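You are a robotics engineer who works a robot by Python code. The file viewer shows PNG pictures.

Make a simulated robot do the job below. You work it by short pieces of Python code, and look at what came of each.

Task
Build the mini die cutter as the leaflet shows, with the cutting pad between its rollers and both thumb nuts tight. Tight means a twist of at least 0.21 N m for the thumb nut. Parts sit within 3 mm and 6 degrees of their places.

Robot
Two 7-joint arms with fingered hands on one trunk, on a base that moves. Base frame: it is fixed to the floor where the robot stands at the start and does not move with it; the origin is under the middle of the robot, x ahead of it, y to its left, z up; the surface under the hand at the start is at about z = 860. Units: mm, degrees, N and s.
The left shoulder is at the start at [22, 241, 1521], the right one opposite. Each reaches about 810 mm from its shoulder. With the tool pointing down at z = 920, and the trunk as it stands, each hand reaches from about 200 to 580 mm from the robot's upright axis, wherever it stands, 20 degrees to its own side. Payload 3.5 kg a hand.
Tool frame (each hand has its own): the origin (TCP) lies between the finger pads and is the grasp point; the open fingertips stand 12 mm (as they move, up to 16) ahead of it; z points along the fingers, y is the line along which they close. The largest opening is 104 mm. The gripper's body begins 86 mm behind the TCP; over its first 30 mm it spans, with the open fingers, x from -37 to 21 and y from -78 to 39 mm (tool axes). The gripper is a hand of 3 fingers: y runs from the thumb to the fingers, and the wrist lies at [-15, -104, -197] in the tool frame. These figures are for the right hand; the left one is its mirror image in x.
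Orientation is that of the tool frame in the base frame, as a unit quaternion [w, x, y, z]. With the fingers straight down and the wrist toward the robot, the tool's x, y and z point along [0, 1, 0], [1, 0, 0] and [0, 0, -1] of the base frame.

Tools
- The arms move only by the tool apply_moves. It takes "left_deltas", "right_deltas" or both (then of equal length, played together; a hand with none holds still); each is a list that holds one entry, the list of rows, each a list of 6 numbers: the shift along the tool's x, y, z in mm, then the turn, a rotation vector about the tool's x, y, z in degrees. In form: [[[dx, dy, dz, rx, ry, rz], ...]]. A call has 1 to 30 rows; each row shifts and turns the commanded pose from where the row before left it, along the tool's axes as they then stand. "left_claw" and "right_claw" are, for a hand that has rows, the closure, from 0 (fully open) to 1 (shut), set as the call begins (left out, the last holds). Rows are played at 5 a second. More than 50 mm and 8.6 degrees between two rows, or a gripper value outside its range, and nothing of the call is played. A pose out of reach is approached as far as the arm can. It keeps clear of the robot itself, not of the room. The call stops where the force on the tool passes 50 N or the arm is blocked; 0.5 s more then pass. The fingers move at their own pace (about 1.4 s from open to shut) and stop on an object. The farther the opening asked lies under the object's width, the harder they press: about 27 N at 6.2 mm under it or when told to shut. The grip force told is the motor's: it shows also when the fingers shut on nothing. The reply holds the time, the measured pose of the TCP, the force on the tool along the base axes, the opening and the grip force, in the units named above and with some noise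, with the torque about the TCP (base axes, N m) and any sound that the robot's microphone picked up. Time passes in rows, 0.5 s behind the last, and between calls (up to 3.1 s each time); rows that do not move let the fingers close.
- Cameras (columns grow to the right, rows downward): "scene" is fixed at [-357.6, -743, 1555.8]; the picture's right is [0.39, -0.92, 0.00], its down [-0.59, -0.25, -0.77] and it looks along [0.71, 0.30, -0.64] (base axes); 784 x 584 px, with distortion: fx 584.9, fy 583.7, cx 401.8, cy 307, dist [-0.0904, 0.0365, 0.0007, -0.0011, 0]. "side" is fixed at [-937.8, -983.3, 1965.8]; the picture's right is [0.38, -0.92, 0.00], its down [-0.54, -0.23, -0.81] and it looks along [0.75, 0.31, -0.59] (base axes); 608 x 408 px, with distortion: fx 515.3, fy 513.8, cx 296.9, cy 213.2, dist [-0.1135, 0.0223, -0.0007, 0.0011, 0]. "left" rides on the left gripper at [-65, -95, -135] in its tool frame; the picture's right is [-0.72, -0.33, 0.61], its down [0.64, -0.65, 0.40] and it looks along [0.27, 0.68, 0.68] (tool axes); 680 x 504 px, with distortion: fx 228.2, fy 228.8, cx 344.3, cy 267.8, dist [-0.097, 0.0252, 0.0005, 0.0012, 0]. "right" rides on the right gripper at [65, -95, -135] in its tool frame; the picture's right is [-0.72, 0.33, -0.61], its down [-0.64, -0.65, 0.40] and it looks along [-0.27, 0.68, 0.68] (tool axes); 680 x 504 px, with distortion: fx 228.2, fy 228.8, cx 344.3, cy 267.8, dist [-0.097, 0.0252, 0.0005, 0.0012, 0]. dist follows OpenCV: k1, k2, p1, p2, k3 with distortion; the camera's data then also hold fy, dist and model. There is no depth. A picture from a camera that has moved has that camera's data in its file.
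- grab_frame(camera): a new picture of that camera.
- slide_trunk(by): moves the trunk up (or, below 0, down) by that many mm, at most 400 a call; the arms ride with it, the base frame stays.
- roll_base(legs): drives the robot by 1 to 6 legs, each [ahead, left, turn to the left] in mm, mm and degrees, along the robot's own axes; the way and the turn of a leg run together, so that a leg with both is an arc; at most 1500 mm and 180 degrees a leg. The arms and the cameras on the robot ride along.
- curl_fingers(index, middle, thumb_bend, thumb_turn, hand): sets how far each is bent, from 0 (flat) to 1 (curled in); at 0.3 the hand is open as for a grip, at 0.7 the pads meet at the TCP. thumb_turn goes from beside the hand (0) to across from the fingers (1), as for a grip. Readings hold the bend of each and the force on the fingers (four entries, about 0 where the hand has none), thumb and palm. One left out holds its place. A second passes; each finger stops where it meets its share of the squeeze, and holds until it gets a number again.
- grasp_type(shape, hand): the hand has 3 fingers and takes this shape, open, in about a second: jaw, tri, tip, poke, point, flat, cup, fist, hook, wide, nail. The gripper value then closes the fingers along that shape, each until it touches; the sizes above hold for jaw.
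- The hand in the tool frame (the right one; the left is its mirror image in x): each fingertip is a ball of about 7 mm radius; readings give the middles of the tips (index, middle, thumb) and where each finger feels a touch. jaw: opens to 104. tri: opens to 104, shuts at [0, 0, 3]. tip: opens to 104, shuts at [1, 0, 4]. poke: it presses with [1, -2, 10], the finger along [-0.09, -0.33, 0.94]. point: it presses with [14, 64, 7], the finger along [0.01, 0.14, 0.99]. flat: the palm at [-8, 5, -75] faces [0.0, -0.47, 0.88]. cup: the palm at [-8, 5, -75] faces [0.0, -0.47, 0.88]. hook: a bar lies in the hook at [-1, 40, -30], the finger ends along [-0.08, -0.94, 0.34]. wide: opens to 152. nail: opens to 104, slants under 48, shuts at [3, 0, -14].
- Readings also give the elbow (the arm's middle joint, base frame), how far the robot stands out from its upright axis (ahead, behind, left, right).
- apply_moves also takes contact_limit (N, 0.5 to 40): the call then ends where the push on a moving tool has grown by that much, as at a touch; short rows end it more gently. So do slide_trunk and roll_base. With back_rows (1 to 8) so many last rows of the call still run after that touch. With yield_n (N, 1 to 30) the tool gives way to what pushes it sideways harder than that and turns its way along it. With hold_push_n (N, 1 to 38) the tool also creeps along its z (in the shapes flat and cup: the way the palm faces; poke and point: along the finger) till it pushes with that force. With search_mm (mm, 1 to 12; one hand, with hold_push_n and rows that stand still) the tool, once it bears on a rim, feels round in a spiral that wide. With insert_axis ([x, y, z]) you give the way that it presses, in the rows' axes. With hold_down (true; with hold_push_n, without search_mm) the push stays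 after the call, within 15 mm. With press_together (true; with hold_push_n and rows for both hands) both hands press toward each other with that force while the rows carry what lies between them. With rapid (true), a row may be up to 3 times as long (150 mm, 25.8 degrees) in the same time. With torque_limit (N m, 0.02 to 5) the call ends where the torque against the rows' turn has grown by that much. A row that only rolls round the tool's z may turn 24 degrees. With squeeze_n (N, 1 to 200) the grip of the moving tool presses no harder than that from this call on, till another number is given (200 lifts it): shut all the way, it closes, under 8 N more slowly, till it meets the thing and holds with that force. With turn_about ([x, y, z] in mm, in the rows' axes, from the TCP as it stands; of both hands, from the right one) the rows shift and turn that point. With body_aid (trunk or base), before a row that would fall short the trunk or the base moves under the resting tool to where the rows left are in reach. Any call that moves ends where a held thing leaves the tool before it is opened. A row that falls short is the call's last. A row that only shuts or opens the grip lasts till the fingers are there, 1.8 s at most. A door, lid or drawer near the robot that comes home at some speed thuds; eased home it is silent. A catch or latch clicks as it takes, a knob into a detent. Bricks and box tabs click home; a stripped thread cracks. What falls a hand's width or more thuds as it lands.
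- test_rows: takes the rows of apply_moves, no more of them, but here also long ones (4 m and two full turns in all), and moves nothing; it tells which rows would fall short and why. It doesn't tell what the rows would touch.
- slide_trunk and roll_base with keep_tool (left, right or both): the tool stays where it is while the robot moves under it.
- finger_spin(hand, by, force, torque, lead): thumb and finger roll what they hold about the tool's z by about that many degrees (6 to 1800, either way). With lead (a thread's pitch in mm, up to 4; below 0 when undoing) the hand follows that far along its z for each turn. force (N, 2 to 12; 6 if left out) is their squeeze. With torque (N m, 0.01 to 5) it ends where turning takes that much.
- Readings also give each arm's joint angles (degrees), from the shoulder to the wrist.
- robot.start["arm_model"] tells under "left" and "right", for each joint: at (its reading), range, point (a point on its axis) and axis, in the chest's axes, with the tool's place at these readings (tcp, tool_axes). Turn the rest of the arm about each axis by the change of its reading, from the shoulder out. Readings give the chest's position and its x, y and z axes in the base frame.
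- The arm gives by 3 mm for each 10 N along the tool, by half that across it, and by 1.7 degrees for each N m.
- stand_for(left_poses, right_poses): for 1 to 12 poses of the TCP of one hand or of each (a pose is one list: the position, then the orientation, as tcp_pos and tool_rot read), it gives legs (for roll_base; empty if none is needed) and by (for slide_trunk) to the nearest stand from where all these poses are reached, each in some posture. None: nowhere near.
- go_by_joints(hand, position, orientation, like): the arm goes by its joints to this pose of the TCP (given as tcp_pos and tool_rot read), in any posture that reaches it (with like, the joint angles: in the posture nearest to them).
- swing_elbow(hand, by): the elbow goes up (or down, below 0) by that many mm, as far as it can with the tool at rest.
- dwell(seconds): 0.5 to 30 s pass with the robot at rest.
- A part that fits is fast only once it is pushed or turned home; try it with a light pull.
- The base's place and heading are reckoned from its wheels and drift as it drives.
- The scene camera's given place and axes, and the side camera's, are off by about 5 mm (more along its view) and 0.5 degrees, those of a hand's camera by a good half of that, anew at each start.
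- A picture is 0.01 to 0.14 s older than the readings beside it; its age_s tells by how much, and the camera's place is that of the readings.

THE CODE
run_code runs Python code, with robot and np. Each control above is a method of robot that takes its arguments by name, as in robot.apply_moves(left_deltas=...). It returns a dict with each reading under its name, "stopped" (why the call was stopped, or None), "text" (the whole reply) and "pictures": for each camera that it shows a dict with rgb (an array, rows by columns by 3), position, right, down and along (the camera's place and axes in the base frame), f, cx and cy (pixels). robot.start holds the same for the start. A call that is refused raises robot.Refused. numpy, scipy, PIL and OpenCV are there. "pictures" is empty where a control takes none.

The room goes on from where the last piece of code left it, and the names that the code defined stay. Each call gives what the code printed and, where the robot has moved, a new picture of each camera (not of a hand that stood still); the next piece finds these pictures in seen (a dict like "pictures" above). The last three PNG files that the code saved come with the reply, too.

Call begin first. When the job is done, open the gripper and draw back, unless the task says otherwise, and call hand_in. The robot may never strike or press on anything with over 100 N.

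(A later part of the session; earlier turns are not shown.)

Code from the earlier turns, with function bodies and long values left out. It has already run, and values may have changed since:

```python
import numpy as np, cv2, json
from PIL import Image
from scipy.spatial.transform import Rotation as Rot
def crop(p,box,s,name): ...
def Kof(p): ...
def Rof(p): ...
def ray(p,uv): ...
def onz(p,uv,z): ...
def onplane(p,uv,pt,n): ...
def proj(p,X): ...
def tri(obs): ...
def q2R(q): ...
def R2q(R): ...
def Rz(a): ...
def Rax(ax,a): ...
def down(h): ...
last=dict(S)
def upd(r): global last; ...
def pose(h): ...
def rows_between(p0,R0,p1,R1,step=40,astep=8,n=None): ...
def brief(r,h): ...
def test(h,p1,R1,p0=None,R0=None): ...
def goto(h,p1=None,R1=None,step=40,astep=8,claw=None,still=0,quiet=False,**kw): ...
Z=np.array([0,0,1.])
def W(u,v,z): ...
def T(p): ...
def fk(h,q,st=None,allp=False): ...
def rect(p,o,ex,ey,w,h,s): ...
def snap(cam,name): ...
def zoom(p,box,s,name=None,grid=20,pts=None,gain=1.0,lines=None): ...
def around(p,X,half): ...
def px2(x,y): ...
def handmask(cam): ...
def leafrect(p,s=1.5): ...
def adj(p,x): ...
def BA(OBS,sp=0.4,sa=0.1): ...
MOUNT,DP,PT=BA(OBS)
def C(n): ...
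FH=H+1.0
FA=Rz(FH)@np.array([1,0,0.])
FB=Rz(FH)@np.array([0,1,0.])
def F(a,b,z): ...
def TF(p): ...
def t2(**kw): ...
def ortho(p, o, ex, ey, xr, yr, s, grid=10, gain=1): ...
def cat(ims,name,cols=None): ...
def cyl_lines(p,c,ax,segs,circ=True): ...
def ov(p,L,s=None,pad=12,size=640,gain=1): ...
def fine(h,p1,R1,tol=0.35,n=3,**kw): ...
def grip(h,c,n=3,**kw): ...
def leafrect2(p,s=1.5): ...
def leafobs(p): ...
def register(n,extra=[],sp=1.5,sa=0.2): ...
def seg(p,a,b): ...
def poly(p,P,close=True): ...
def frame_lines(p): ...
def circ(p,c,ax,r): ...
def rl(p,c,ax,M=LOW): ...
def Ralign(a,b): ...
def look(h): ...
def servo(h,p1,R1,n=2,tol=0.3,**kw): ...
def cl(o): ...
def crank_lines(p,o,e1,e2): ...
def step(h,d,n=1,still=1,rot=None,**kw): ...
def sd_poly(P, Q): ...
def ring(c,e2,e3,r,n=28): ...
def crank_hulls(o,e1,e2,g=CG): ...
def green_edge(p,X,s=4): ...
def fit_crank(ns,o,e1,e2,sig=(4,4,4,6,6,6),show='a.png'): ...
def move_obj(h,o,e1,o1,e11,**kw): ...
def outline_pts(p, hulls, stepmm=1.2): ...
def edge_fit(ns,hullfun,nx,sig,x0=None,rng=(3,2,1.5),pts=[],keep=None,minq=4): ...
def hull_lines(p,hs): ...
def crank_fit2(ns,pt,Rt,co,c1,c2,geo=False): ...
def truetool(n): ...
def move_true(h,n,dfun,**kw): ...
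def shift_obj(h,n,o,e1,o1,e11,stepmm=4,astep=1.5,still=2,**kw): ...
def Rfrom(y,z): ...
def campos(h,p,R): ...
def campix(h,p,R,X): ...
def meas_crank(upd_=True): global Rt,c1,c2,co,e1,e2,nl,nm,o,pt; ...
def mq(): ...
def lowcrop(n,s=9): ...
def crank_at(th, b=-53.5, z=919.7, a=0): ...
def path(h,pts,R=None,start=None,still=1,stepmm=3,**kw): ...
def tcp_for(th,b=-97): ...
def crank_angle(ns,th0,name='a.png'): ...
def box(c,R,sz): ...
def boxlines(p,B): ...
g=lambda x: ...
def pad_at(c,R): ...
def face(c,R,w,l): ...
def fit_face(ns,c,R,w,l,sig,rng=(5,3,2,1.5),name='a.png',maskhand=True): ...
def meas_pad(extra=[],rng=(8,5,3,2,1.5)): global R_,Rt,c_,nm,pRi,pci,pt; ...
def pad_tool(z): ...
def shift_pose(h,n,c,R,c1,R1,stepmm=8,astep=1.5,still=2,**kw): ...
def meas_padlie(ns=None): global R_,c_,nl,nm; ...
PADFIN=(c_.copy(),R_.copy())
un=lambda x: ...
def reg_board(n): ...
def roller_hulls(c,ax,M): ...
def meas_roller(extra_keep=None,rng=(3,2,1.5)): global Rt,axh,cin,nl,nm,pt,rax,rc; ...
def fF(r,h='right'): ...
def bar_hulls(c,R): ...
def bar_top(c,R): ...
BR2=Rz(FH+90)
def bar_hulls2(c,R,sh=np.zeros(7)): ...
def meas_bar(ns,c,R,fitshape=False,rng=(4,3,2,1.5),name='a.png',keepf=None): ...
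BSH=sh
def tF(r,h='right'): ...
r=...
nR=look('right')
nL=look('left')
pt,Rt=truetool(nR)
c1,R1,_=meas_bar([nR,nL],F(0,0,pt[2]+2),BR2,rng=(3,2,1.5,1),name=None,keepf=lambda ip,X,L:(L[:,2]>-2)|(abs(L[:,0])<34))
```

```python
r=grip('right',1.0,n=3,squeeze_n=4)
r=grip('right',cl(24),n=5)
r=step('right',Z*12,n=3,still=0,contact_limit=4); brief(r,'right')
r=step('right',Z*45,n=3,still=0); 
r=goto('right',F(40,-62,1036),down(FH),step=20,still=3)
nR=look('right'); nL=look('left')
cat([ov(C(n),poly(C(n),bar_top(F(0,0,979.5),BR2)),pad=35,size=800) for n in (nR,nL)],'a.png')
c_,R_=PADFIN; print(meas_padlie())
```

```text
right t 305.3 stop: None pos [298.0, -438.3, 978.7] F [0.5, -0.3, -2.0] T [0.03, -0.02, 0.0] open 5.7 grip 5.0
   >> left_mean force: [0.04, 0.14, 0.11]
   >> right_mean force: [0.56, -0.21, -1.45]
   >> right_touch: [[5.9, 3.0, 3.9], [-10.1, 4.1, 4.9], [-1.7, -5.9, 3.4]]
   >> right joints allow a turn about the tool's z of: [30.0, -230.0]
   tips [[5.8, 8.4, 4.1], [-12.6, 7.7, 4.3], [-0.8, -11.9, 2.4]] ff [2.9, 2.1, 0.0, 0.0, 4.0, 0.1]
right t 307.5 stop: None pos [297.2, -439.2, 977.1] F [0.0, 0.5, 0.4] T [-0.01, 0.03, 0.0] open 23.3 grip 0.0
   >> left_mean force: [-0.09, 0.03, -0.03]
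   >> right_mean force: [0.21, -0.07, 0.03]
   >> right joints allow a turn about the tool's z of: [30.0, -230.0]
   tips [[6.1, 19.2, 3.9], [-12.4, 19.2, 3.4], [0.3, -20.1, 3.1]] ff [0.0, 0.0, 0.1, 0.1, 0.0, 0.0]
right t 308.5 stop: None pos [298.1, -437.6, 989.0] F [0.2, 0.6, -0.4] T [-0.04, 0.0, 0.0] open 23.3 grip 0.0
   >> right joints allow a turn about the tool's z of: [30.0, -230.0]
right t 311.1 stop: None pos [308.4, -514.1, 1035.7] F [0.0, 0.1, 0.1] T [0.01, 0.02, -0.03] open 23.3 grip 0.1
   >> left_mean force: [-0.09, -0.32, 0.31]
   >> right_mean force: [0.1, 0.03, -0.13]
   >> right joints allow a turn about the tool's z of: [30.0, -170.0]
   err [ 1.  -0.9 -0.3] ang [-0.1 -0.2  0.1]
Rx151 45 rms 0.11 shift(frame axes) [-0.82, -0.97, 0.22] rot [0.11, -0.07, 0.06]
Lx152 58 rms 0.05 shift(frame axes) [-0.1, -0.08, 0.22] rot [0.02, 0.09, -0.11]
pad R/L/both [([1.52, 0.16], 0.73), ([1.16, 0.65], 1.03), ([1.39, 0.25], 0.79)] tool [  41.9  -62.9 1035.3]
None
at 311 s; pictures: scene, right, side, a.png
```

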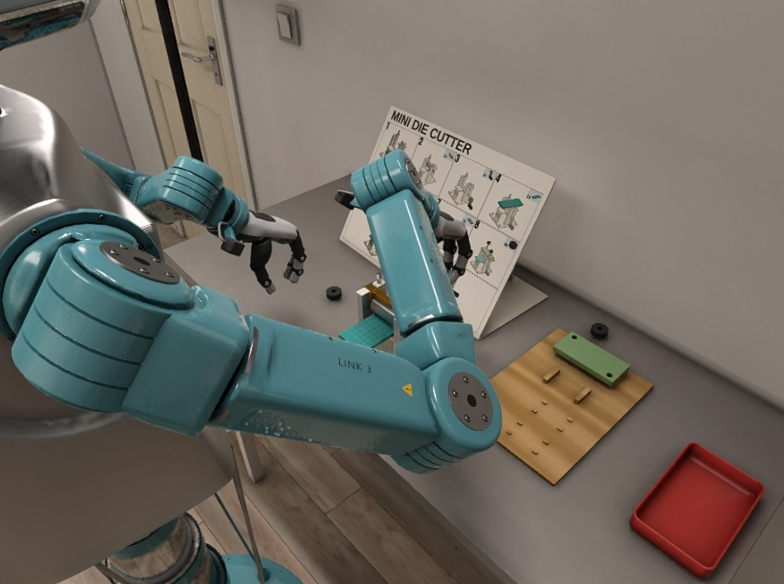

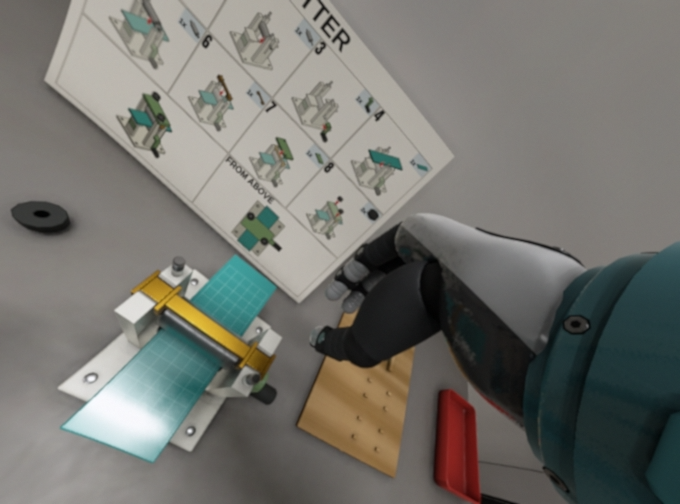

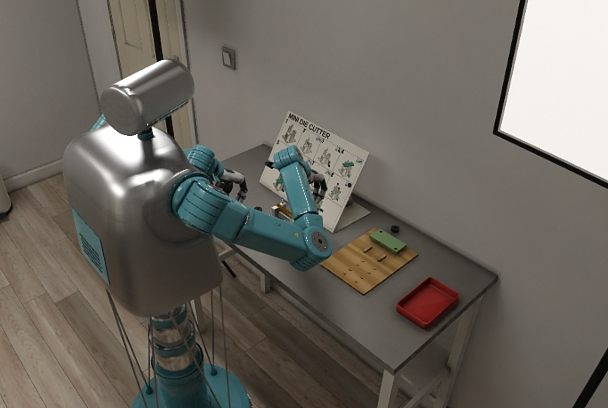

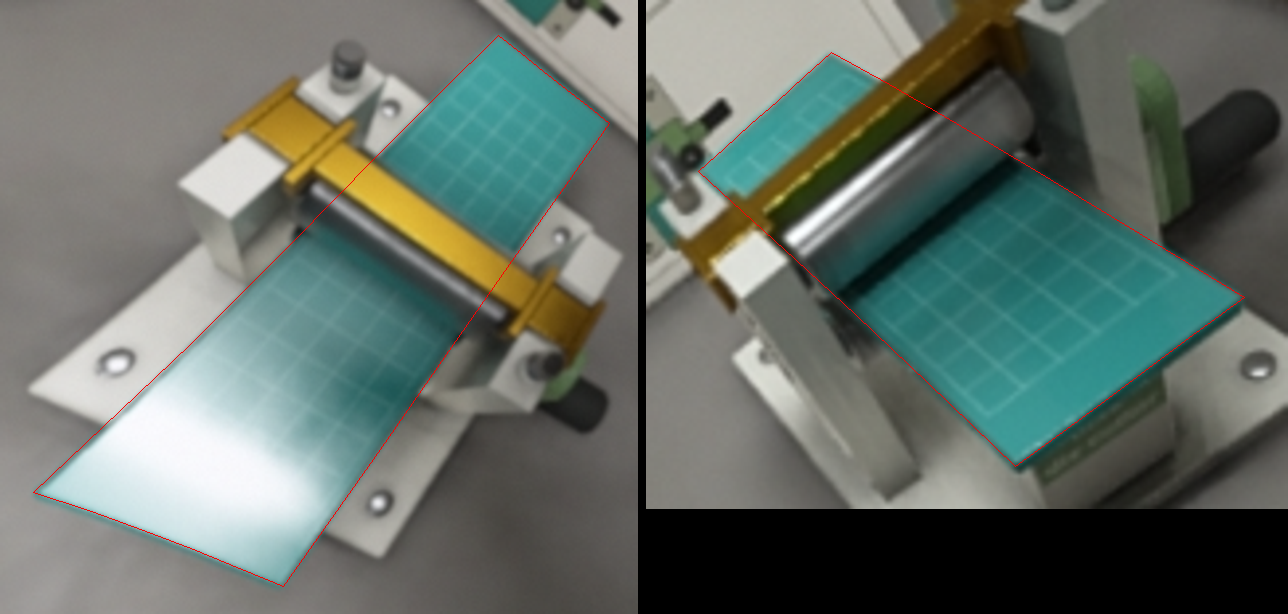

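```python
nStud=[nR,nL]
PLC=W(677.5,-516.5,887.5)
print(test('right',W(640,-520,990),down(FH)))
r=goto('right',W(560,-470,1020),down(FH),step=30,claw=cl(84))
r=goto('right',W(660,-560,975),down(FH),step=25,still=3)
n1=look('right')
r=goto('right',W(677,-517,945),down(FH),step=20,still=3)
n2=look('right')
PR=Rz(FH+90)
cat([ov(C(n),poly(C(n),face(PLC,Rz(FH),56,115)) if False else poly(C(n),[PLC+FA*a+FB*b for a,b in [(28,57.5),(-28,57.5),(-28,-57.5),(28,-57.5)]]),pad=50,size=800) for n in (n1,n2)],'a.png')
Image.fromarray(C(n1)['rgb']).save('b.png')
```

```text
every row is in reach
right fingertips at the last pose, as now bent (base frame): [[379.0, -744.0, 986.0], [372.0, -760.0, 986.0], [341.0, -733.0, 987.0]]
right t 312.6 stop: None pos [308.4, -661.5, 1020.8] F [-0.1, 0.8, -0.4] T [-0.02, 0.0, -0.03] open 85.6 grip 0.0
   >> right joints allow a turn about the tool's z of: [120.0, -110.0]
   err [-0.5  1.1  0.8] ang [ 0.   0.  -0.3]
right t 314.5 stop: None pos [361.3, -785.4, 973.5] F [0.2, 0.6, -0.1] T [0.01, -0.02, 0.01] open 85.7 grip 0.0
   >> left_mean force: [-0.06, -0.12, -0.07]
   >> right_mean force: [0.23, -0.67, 0.13]
   >> right joints allow a turn about the tool's z of: [70.0, -30.0]
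   err [-0.2  1.1 -1.5] ang [0.3 0.  0.3]
Rx155 no leaflet
right t 315.8 stop: None pos [396.3, -755.5, 945.6] F [0.9, -0.4, 0.5] T [-0.01, -0.03, 0.01] open 85.7 grip 0.1
   >> left_mean force: [-0.07, -0.11, 0.02]
   >> right_mean force: [0.06, 0.02, 0.11]
   >> right joints allow a turn about the tool's z of: [50.0, -20.0]
   err [ 1.2 -0.8  0.6] ang [-0.3  0.1 -0.2]
Rx156 no leaflet
at 316 s; pictures: scene, right, side, a.png, b.png
```

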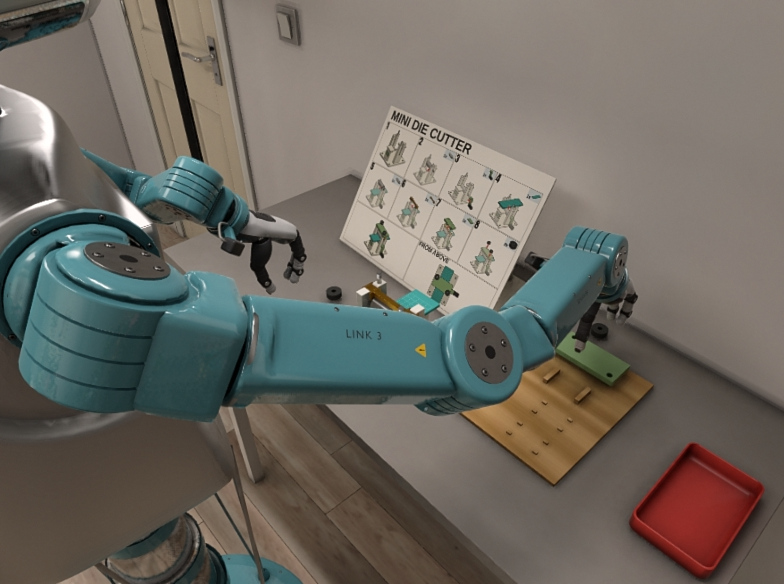

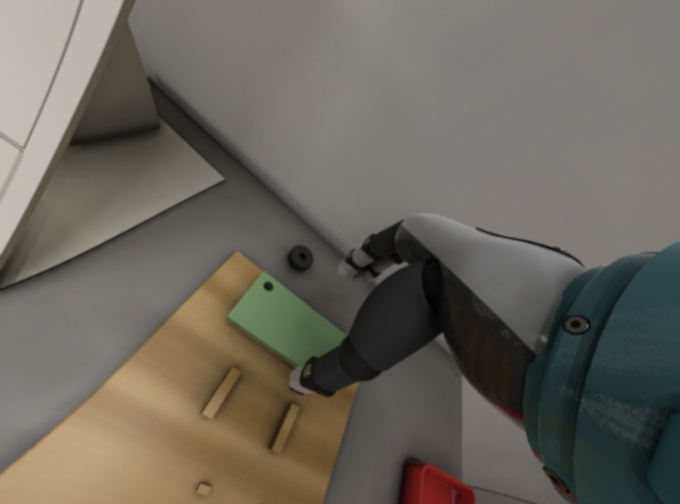

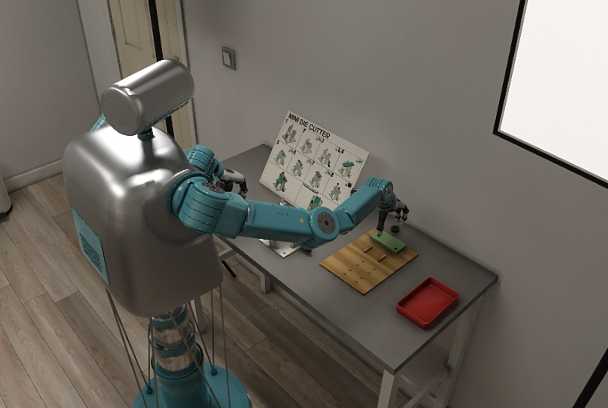

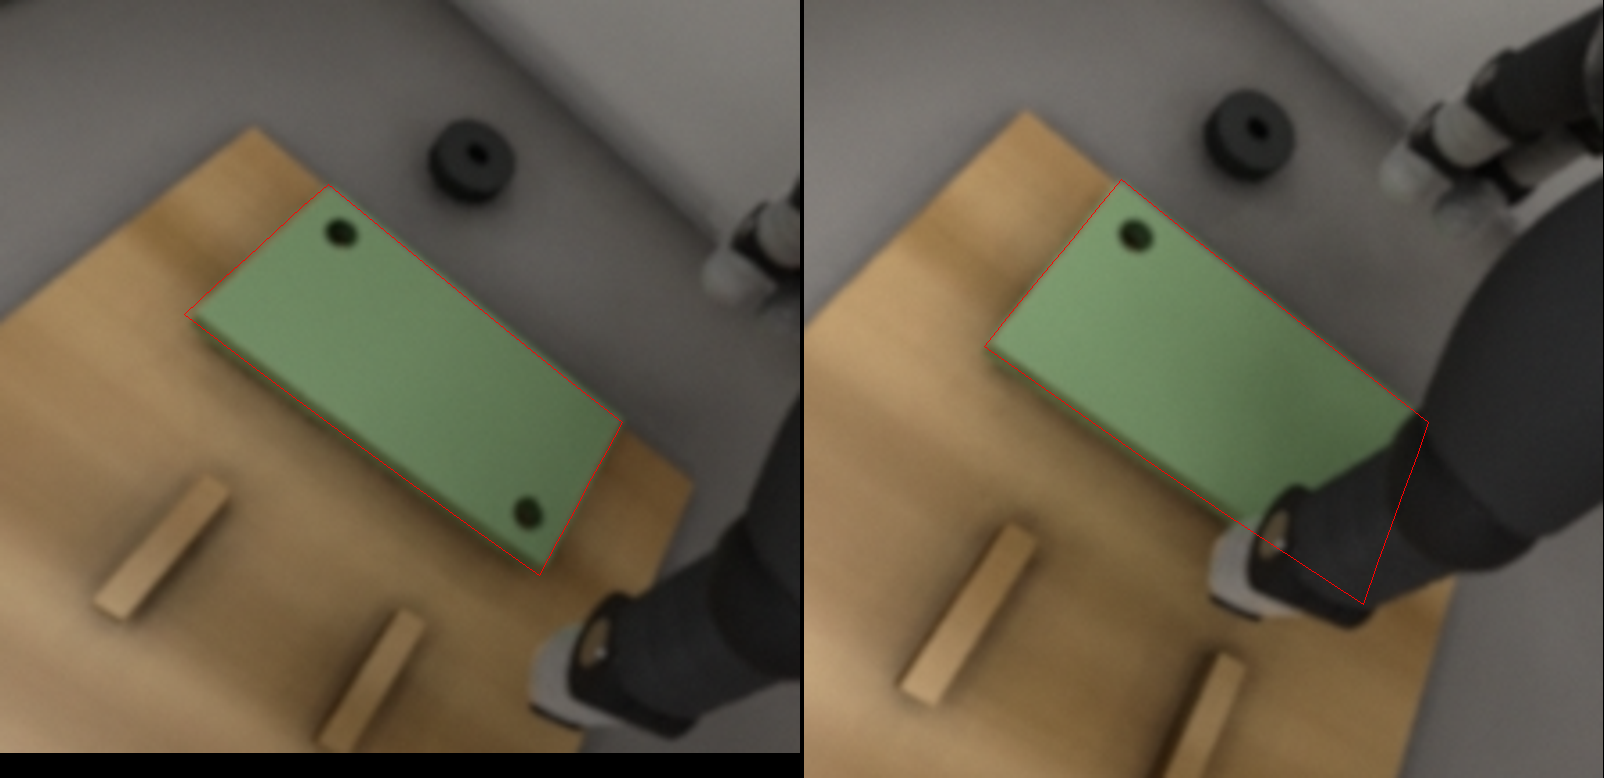

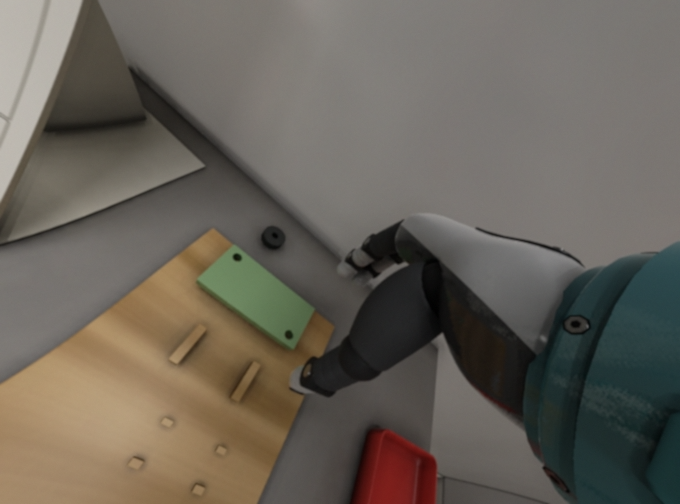

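```python
snap('scene','Sx157')
def plate_h(x):
    c=PLC+FA*x[0]+FB*x[1]+Z*x[2]; R=Rz(FH+x[3]); t=9+x[6]
    return [box(c-Z*t/2,R,(56+x[4],115+x[5],t))]
ns=[n1,n2,'Rx140','Rx138','Rx137']
def keepP(ip,X,q):
    if ip==1: return (X-PLC)@FB>-15
    return q[:,1]<498
x=edge_fit(ns,plate_h,7,[3,3,3,3,3,3,3],keep=keepP)
print(T(PLC+FA*x[0]+FB*x[1]+Z*x[2]))
cat([ov(C(n),hull_lines(C(n),plate_h(x)),pad=20,size=520) for n in ns+[nStud[1]]],'a.png',3)
NR0=W(767,-488,876)
ims=[]
for n in [n1,n2,'Rx140','Rx138','Rx137','Sx157']:
    q=proj(C(n),NR0)[0]; ims.append(zoom(C(n),(q[0]-25,q[1]-25,q[0]+25,q[1]+25),10,grid=10,gain=1.8,pts=[q]))
cat(ims,'b.png',3)
```

```text
edge fit [1.01, -0.3, 1.03, 0.73, -2.25, -0.74, 1.46] n [212, 136, 131, 183, 168] med 0.42
[ 678.5 -516.8  888.5]
Traceback (most recent call last):
  File "code105", line 15, in <module>
    q=proj(C(n),NR0)[0]; ims.append(zoom(C(n),(q[0]-25,q[1]-25,q[0]+25,q[1]+25),10,grid=10,gain=1.8,pts=[q]))
           ~^^^
  File "code13", line 4, in C
    q=adj(p,MOUNT[p['cam']])
                  ~^^^^^^^
KeyError: 'cam'
at 316 s; pictures: a.png
```

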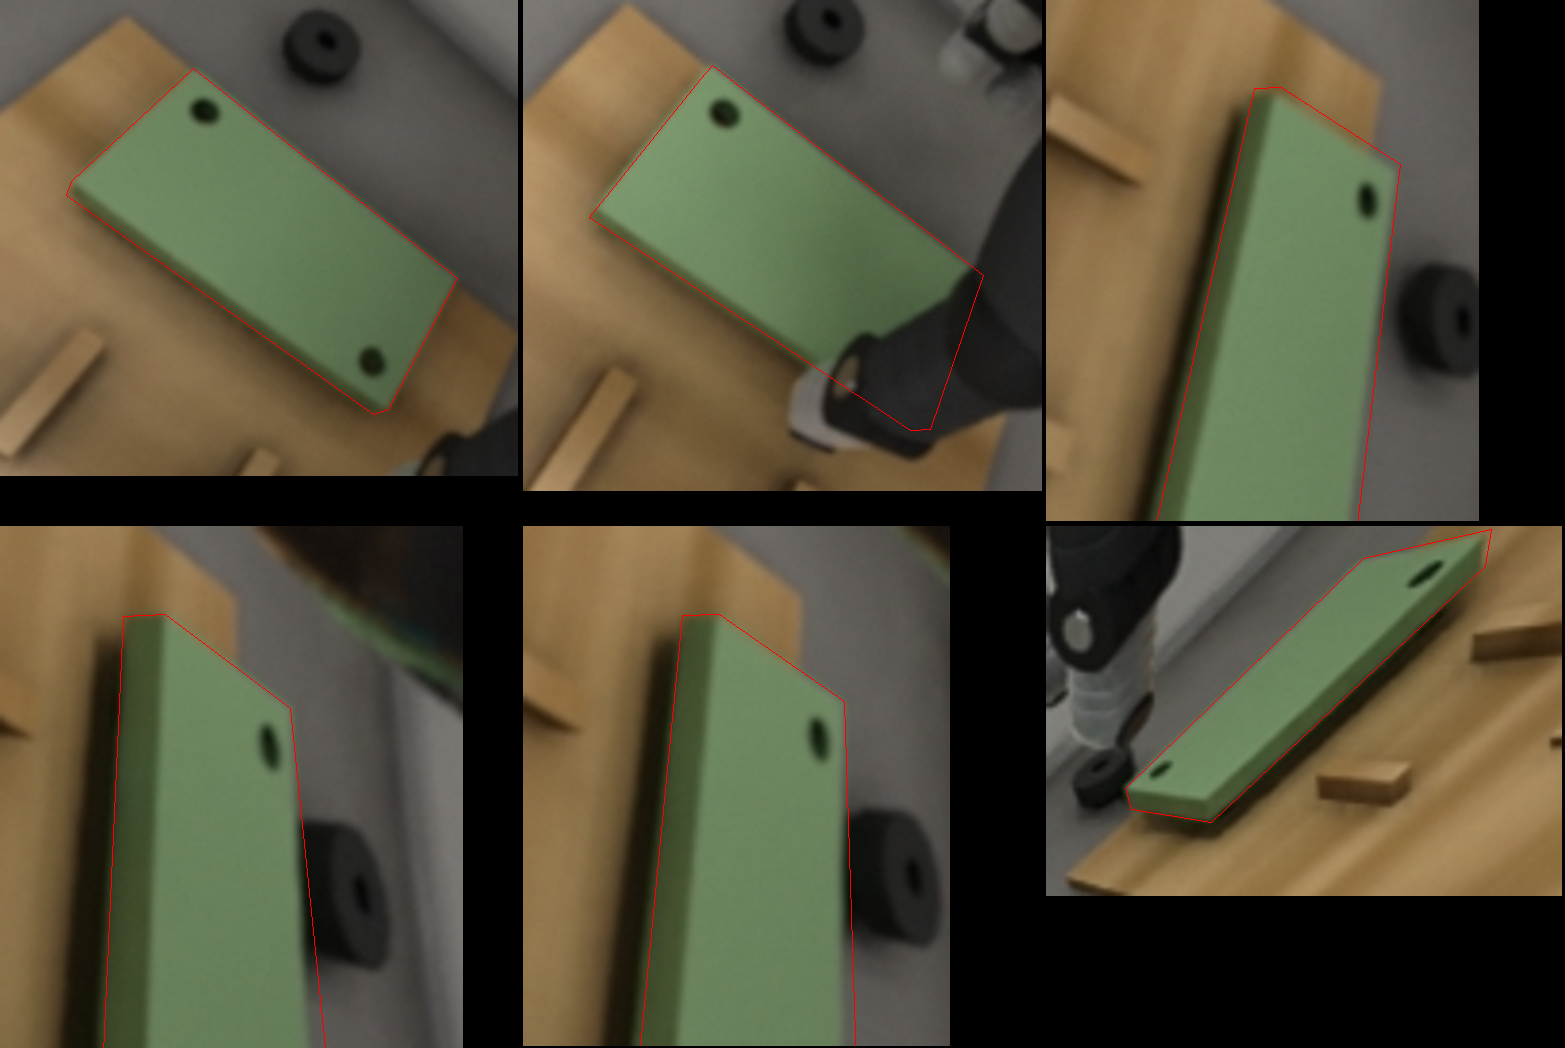

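```python
PLC2=PLC+FA*1.0-FB*0.3+Z*0.3
def plate_hull(c,R,w=53.5,l=114,t=10): return [box(c-R[:,2]*t/2,R,(w,l,t))]
def fitP(n,c0):
    x=edge_fit([n],lambda x:plate_hull(c0+FA*x[0]+FB*x[1],Rz(FH+x[2])),3,[3,3,3],keep=lambda ip,X,q:(X-c0)@FB>-15)
    return c0+FA*x[0]+FB*x[1],x[2]
c,yaw=fitP(n2,PLC2); pt,Rt=truetool(n2); print(TF(pt)-TF(c),yaw,np.degrees(Rot.from_matrix(Rt@down(FH).T).as_rotvec()))
r=step('right',c+Z*20-pt,n=4,still=3,right_claw=cl(72)); brief(r,'right')
n3=look('right'); c,yaw=fitP(n3,PLC2); pt,Rt=truetool(n3); print(TF(pt)-TF(c),yaw,np.degrees(Rot.from_matrix(Rt@down(FH).T).as_rotvec()))
ov(C(n3),hull_lines(C(n3),plate_hull(c,Rz(FH+yaw))),pad=40,size=900).save('a.png')
ims=[]
for n in [n1,n2,n3,'Rx140','Rx138','Rx137']:
    q=proj(C(n),NR0)[0]; ims.append(zoom(C(n),(q[0]-25,q[1]-25,q[0]+25,q[1]+25),10,grid=10,gain=1.8,pts=[q]))
cat(ims,'b.png',3)
```

```text
edge fit [-0.03, 0.44, 0.52] n [138] med 0.21
[-0.1 -1.  57.7] 0.5233039787604472 [-0.2  0.1 -0.2]
right t 317.3 stop: None pos [396.6, -755.5, 906.9] F [1.4, -0.4, 0.3] T [0.0, 0.01, -0.03] open 73.6 grip 0.0
   >> left_mean force: [-0.1, -0.09, 0.38]
   >> right_mean force: [0.53, -0.01, -0.19]
   >> right joints allow a turn about the tool's z of: [40.0, -10.0]
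Rx157 no leaflet
edge fit [0.23, -1.26, 0.34] n [145] med 0.25
[-0.7 -0.1 19.4] 0.34131781213034945 [-0.2  0.1 -0.4]
at 317 s; pictures: scene, right, side, a.png, b.png
```

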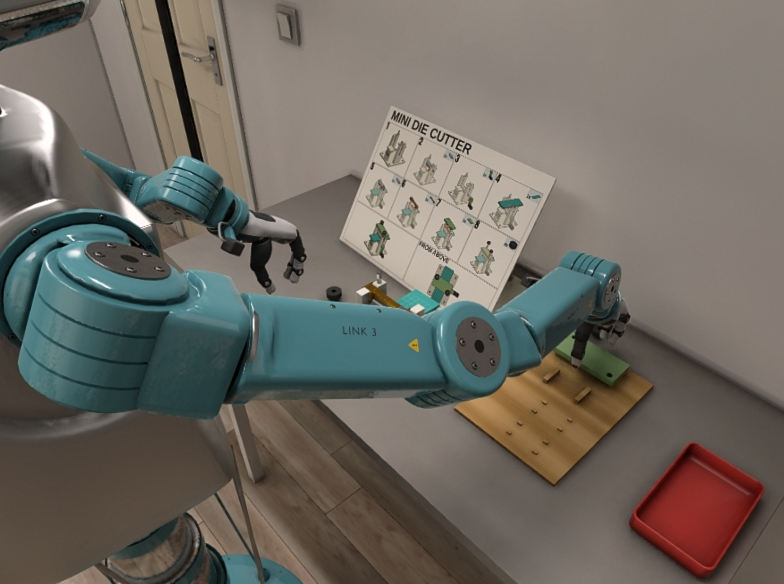

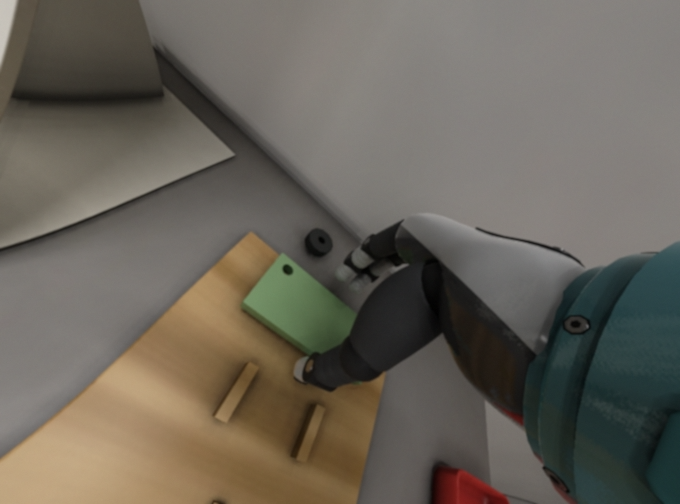

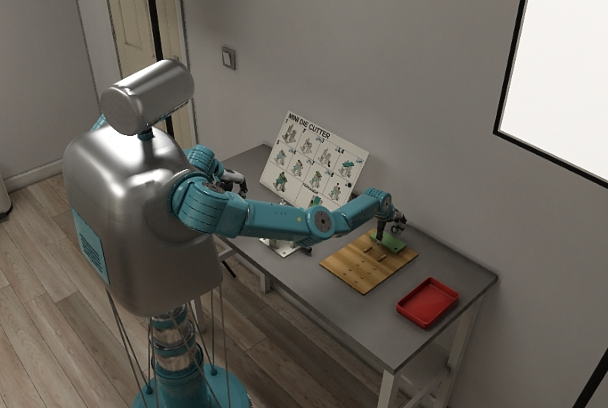

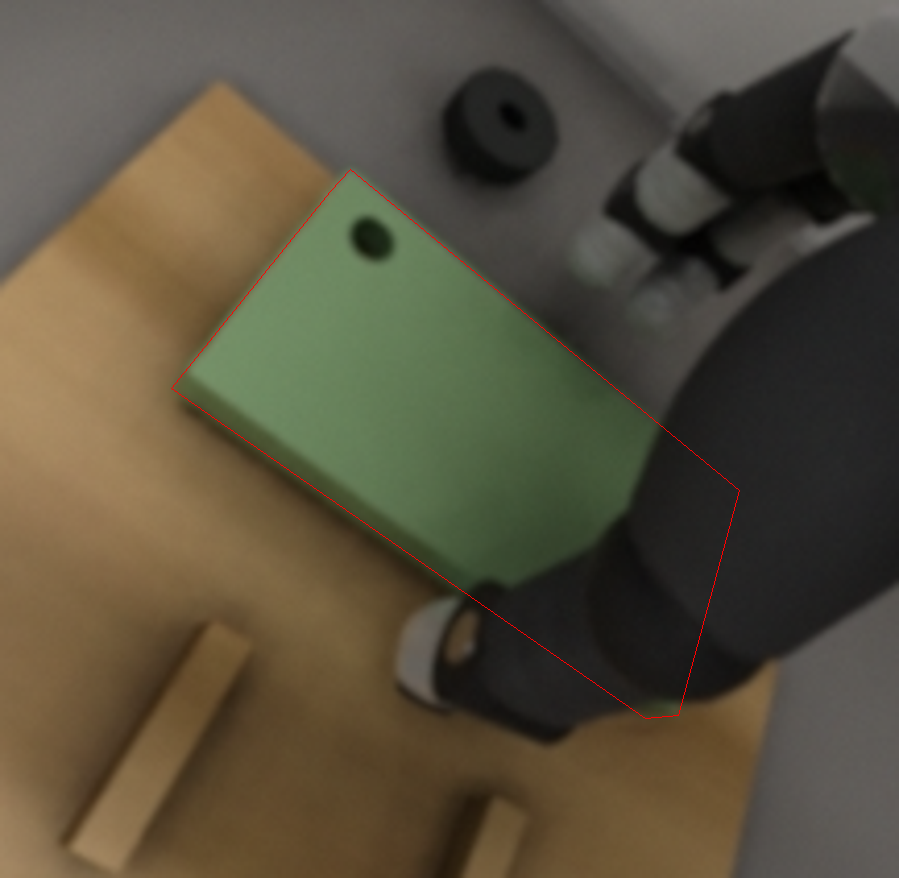

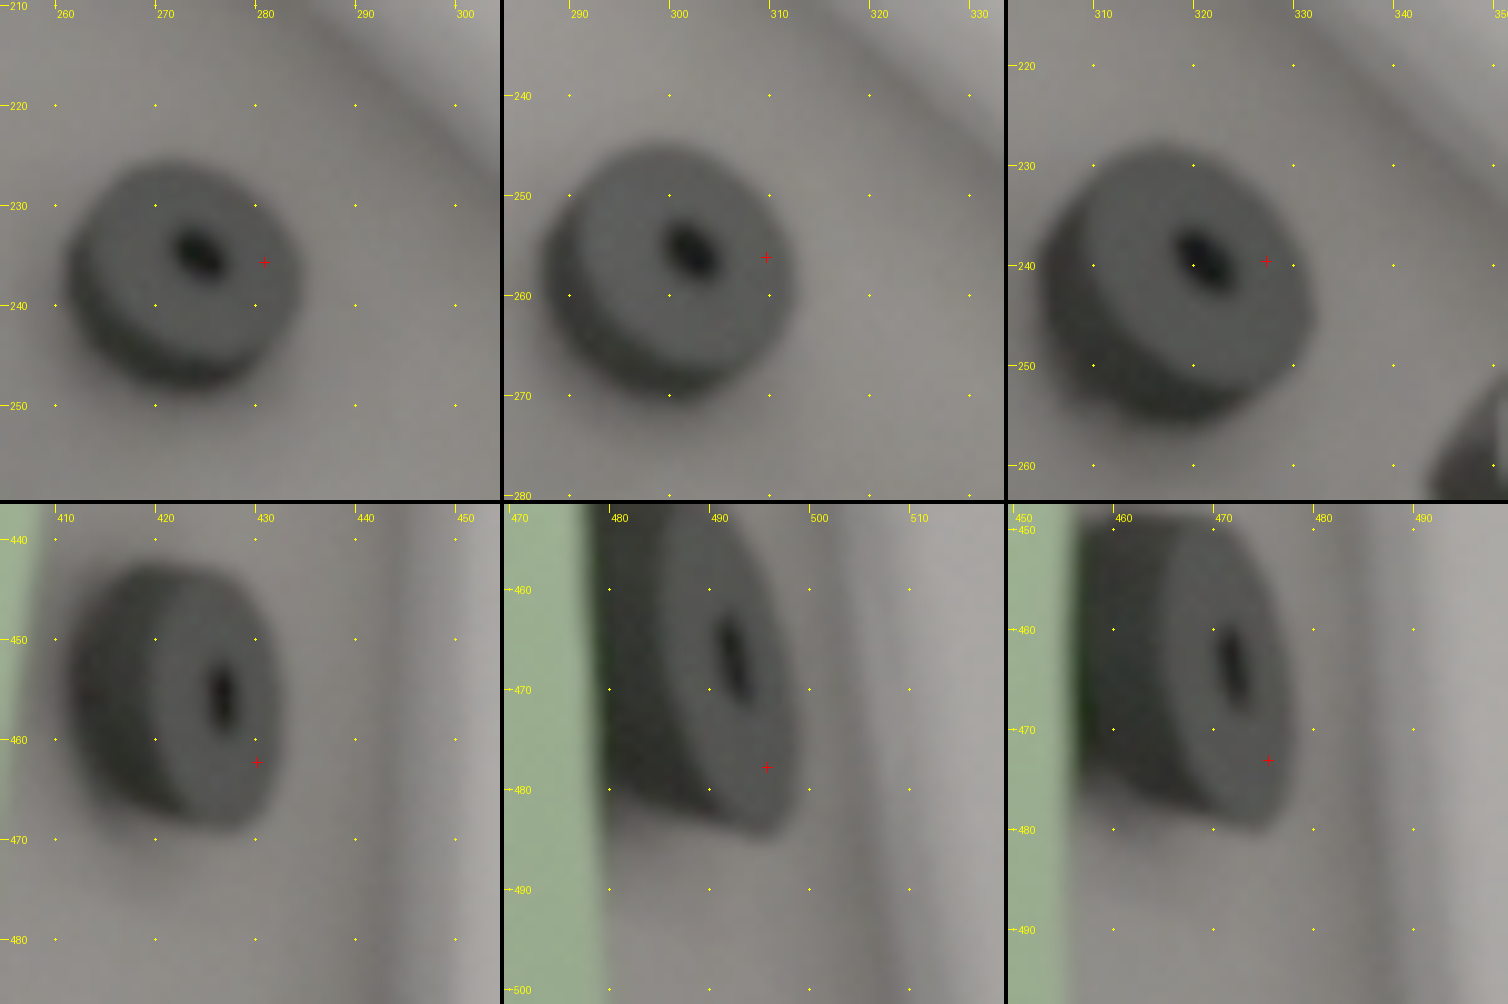

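```python
obs=[(n1,(274.4,235.0)),(n2,(302.3,255.6)),(n3,(321.2,239.8)),('Rx140',(426.7,456)),('Rx138',(492.4,467)),('Rx137',(472,463.8))]
def tri2(obs):
    A=np.zeros((3,3));b=np.zeros(3)
    for n,uv in obs:
        p=C(n); d=onz(p,uv,800)-p['position']; d=np.ravel(d); d/=np.linalg.norm(d); M=np.eye(3)-np.outer(d,d); A+=M; b+=M@p['position']
    X=np.linalg.solve(A,b); return X,[np.round(proj(C(n),X)[0]-uv,1).tolist() for n,uv in obs]
X,e=tri2(obs); print(T(X),e); PT['nR']=X
r=step('right',c-Z*1.0-pt,n=5,still=2,contact_limit=4); brief(r,'right')
n4=look('right'); c4,yaw=fitP(n4,PLC2); pt,Rt=truetool(n4); print(TF(pt)-TF(c4),yaw, last['right_fingertips'])
Image.fromarray(C(n4)['rgb']).crop((200,200,440,420)).resize((960,880),Image.BICUBIC).save('a.png')
```

```text
[ 760.1 -481.7  875.9] [[-0.1, 0.4], [0.7, 0.6], [-0.8, -0.6], [0.9, -1.2], [-0.5, 1.0], [0.1, 0.4]]
right t 318.9 stop: None pos [397.4, -755.6, 886.8] F [-1.0, -0.2, 0.8] T [0.01, 0.02, -0.02] open 73.6 grip 0.0
   >> left_mean force: [0.04, -0.33, 0.13]
   >> right_mean force: [-0.16, -0.09, -0.6]
   >> right joints allow a turn about the tool's z of: [30.0, 0.0]
Rx158 no leaflet
edge fit [0.66, 0.29, 0.38] n [160] med 0.25
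[ 0.6 -0.6 -0.6] 0.3844907234415196 [[6.1, 43.2, 5.1], [-10.6, 42.6, 4.2], [-0.1, -44.4, 2.9]]
at 319 s; pictures: scene, right, side, a.png
```

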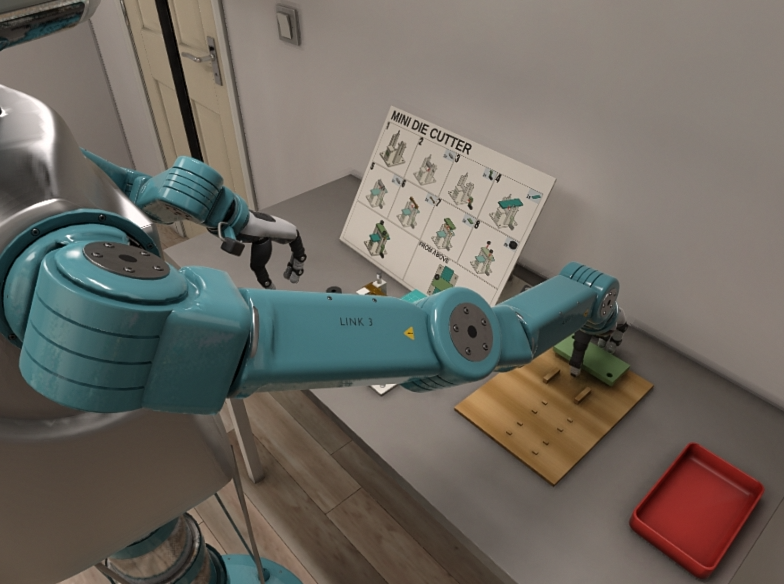

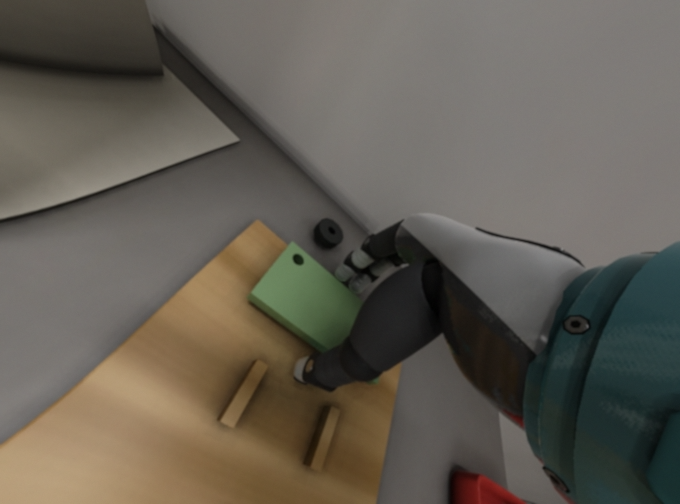

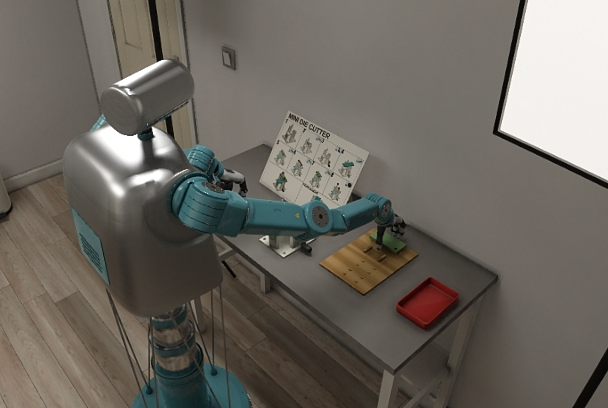

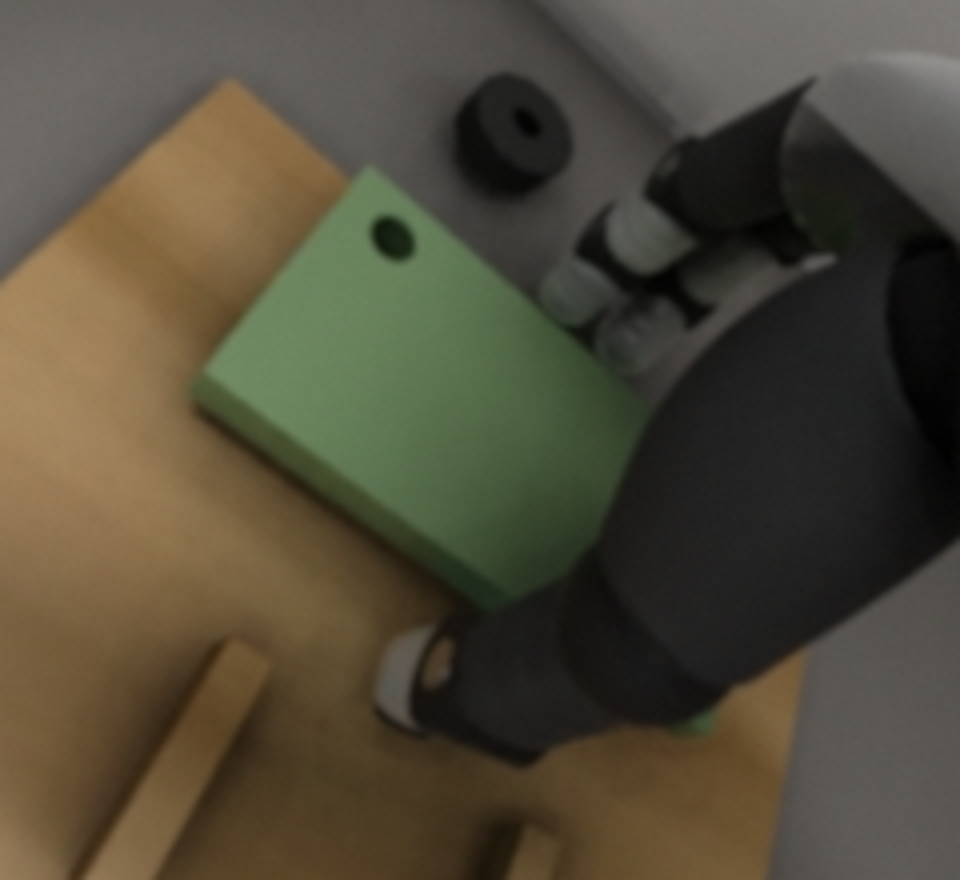

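```python
r=grip('right',1.0,n=6,squeeze_n=8)
r=grip('right',1.0,n=3,squeeze_n=16)
r=step('right',Z*20,n=4,still=2,contact_limit=8); brief(r,'right'); print(r['right_fingertips'])
n5=look('right')
Image.fromarray(C(n5)['rgb']).crop((200,200,440,420)).resize((960,880),Image.BICUBIC).save('a.png')
```

```text
right t 321.1 stop: None pos [397.3, -755.6, 886.6] F [0.3, 0.0, -0.2] T [0.01, 0.01, 0.02] open 49.1 grip 7.7
   >> left_mean force: [-0.06, 0.26, -0.1]
   >> right_mean force: [0.11, 0.12, 0.1]
   >> right_touch: [[6.2, 25.5, 4.3], [-10.6, 24.6, 3.9], [0.1, -30.2, 3.5]]
   >> right joints allow a turn about the tool's z of: [30.0, 0.0]
   tips [[5.8, 30.7, 4.5], [-10.9, 31.1, 4.4], [0.1, -34.9, 3.8]] ff [4.9, 1.9, 0.1, 0.0, 6.7, 0.0]
right t 321.8 stop: None pos [397.3, -755.6, 886.6] F [-0.5, -0.3, 0.5] T [0.0, -0.02, -0.01] open 46.9 grip 16.5
   >> left_mean force: [-0.14, -0.07, -0.01]
   >> right_mean force: [-0.07, -0.14, 0.02]
   >> right_touch: [[5.5, 25.1, 4.1], [-11.8, 25.8, 4.5], [-0.7, -29.1, 3.7]]
   >> right joints allow a turn about the tool's z of: [30.0, 0.0]
   tips [[6.2, 28.5, 3.8], [-11.2, 30.0, 3.7], [0.2, -34.0, 3.2]] ff [10.8, 5.1, 0.0, 0.0, 15.9, 0.1]
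right t 323.2 stop: None pos [396.7, -755.7, 906.5] F [-0.1, 0.0, -0.1] T [-0.02, -0.01, -0.03] open 46.9 grip 16.0
   >> left_mean force: [-0.03, -0.18, 0.13]
   >> right_mean force: [-0.25, -0.16, -0.82]
   >> right_touch: [[5.6, 25.3, 4.1], [-11.3, 25.0, 3.9], [-0.1, -28.7, 2.1]]
   >> right joints allow a turn about the tool's z of: [40.0, -10.0]
[[6.2, 28.5, 3.8], [-11.2, 30.0, 3.7], [0.2, -34.0, 3.2]]
Rx159 no leaflet
at 323 s; pictures: scene, right, side, a.png
```

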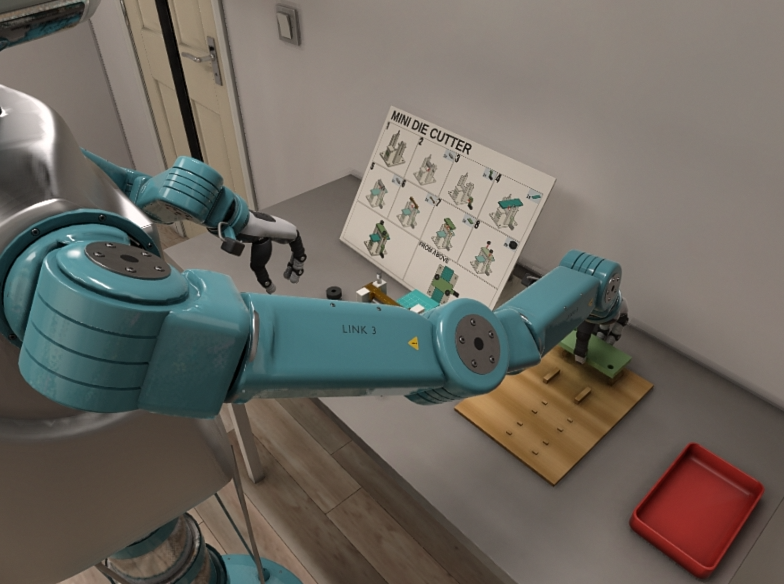

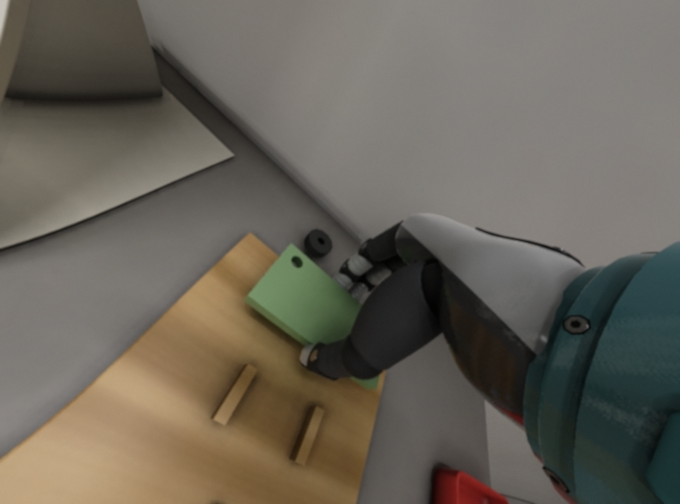

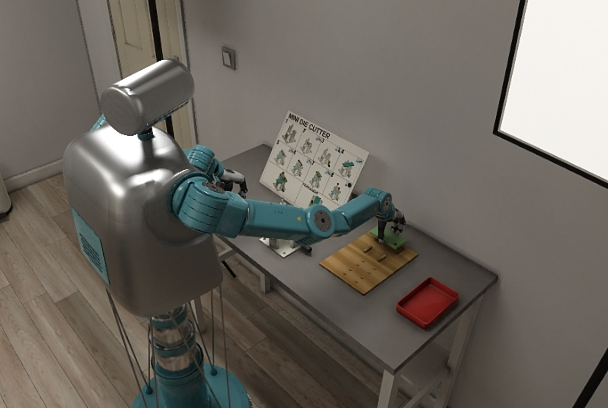

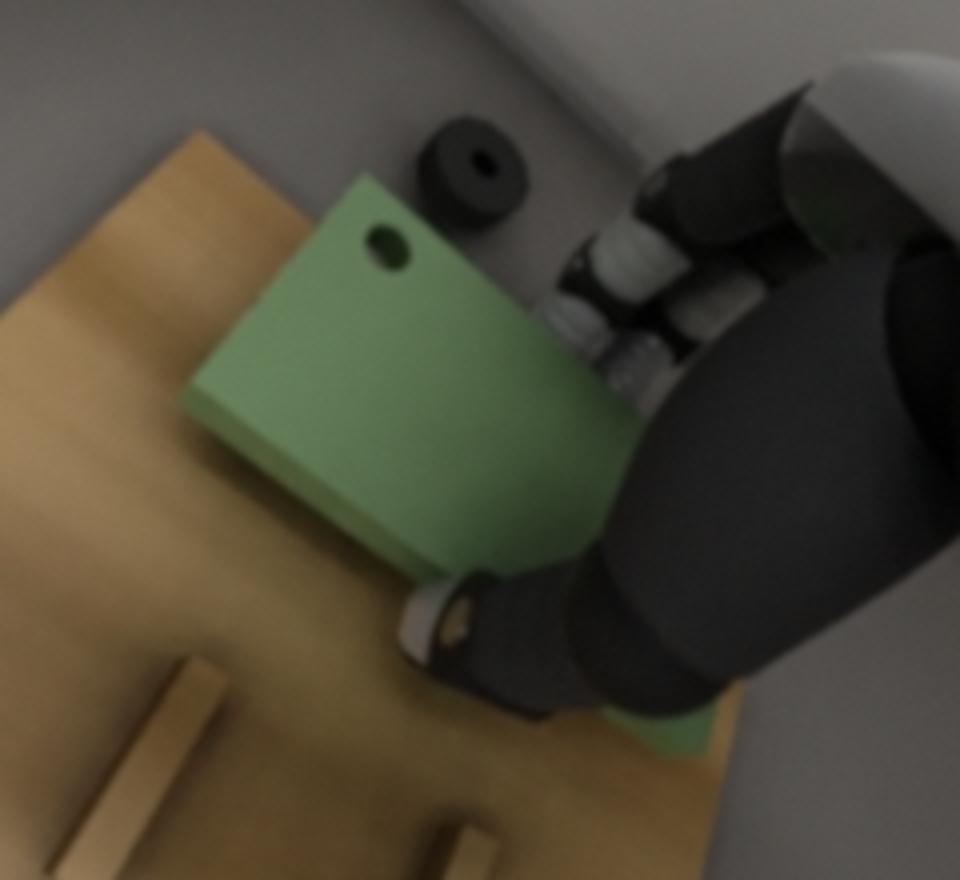

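```python
r=goto('right',W(640,-520,980),down(FH),step=15)
r=goto('right',W(520,-450,1045),down(FH),step=20)
r=goto('right',F(0,0,1040),down(FH),step=20,still=3)
print(r['right_fingertips'])
nR=look('right'); nL=look('left')
pt,Rt=truetool(nR); print(TF(pt), np.degrees(Rot.from_matrix(Rt@down(FH).T).as_rotvec()))
c=pt+Z*1-FA*2
cat([ov(C(n),hull_lines(C(n),plate_hull(c,Rz(FH))),pad=30,size=800) for n in (nR,nL)],'a.png')
```

```text
right t 324.8 stop: None pos [360.9, -741.5, 979.8] F [-0.6, 0.4, -0.8] T [-0.04, 0.02, -0.01] open 46.8 grip 16.2
   >> right_touch: [[6.3, 24.2, 3.8], [-10.7, 25.5, 4.7], [-1.7, -29.5, 3.0]]
   >> right joints allow a turn about the tool's z of: [80.0, -50.0]
   err [ 0.6  0.3 -0.2] ang [-0.3  0.1 -0.2]
right t 326.9 stop: None pos [280.3, -627.7, 1046.7] F [-0.5, 0.2, -0.5] T [0.03, 0.0, 0.01] open 46.8 grip 16.0
   >> right_touch: [[5.6, 24.9, 4.4], [-11.1, 24.8, 3.5], [0.2, -29.2, 3.0]]
   >> right joints allow a turn about the tool's z of: [140.0, -150.0]
   err [-0.8 -0.1  1.7] ang [0.4 0.2 0.2]
right t 329.7 stop: None pos [296.5, -439.4, 1041.0] F [-0.2, -0.4, -1.4] T [0.02, 0.02, -0.03] open 46.7 grip 15.9
   >> left_mean force: [-0.02, -0.07, -0.09]
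   >> right_mean force: [0.32, 0.41, -0.82]
   >> right_touch: [[6.2, 25.4, 3.4], [-11.0, 25.0, 4.1], [-0.2, -28.5, 3.1]]
   >> right joints allow a turn about the tool's z of: [100.0, -220.0]
   err [0.4 0.9 1. ] ang [-0.1 -0.1  0.2]
[[6.2, 28.5, 3.8], [-11.0, 28.5, 4.8], [-0.1, -34.8, 2.5]]
Rx160 40 rms 0.09 shift(frame axes) [0.96, -0.58, 0.04] rot [0.06, 0.03, -0.06]
Lx161 43 rms 0.06 shift(frame axes) [-0.02, -0.17, 0.11] rot [0.02, 0.07, -0.12]
[   0.6   -0.7 1039.5] [-0.1 -0.   0.2]
at 330 s; pictures: scene, right, side, a.png
```

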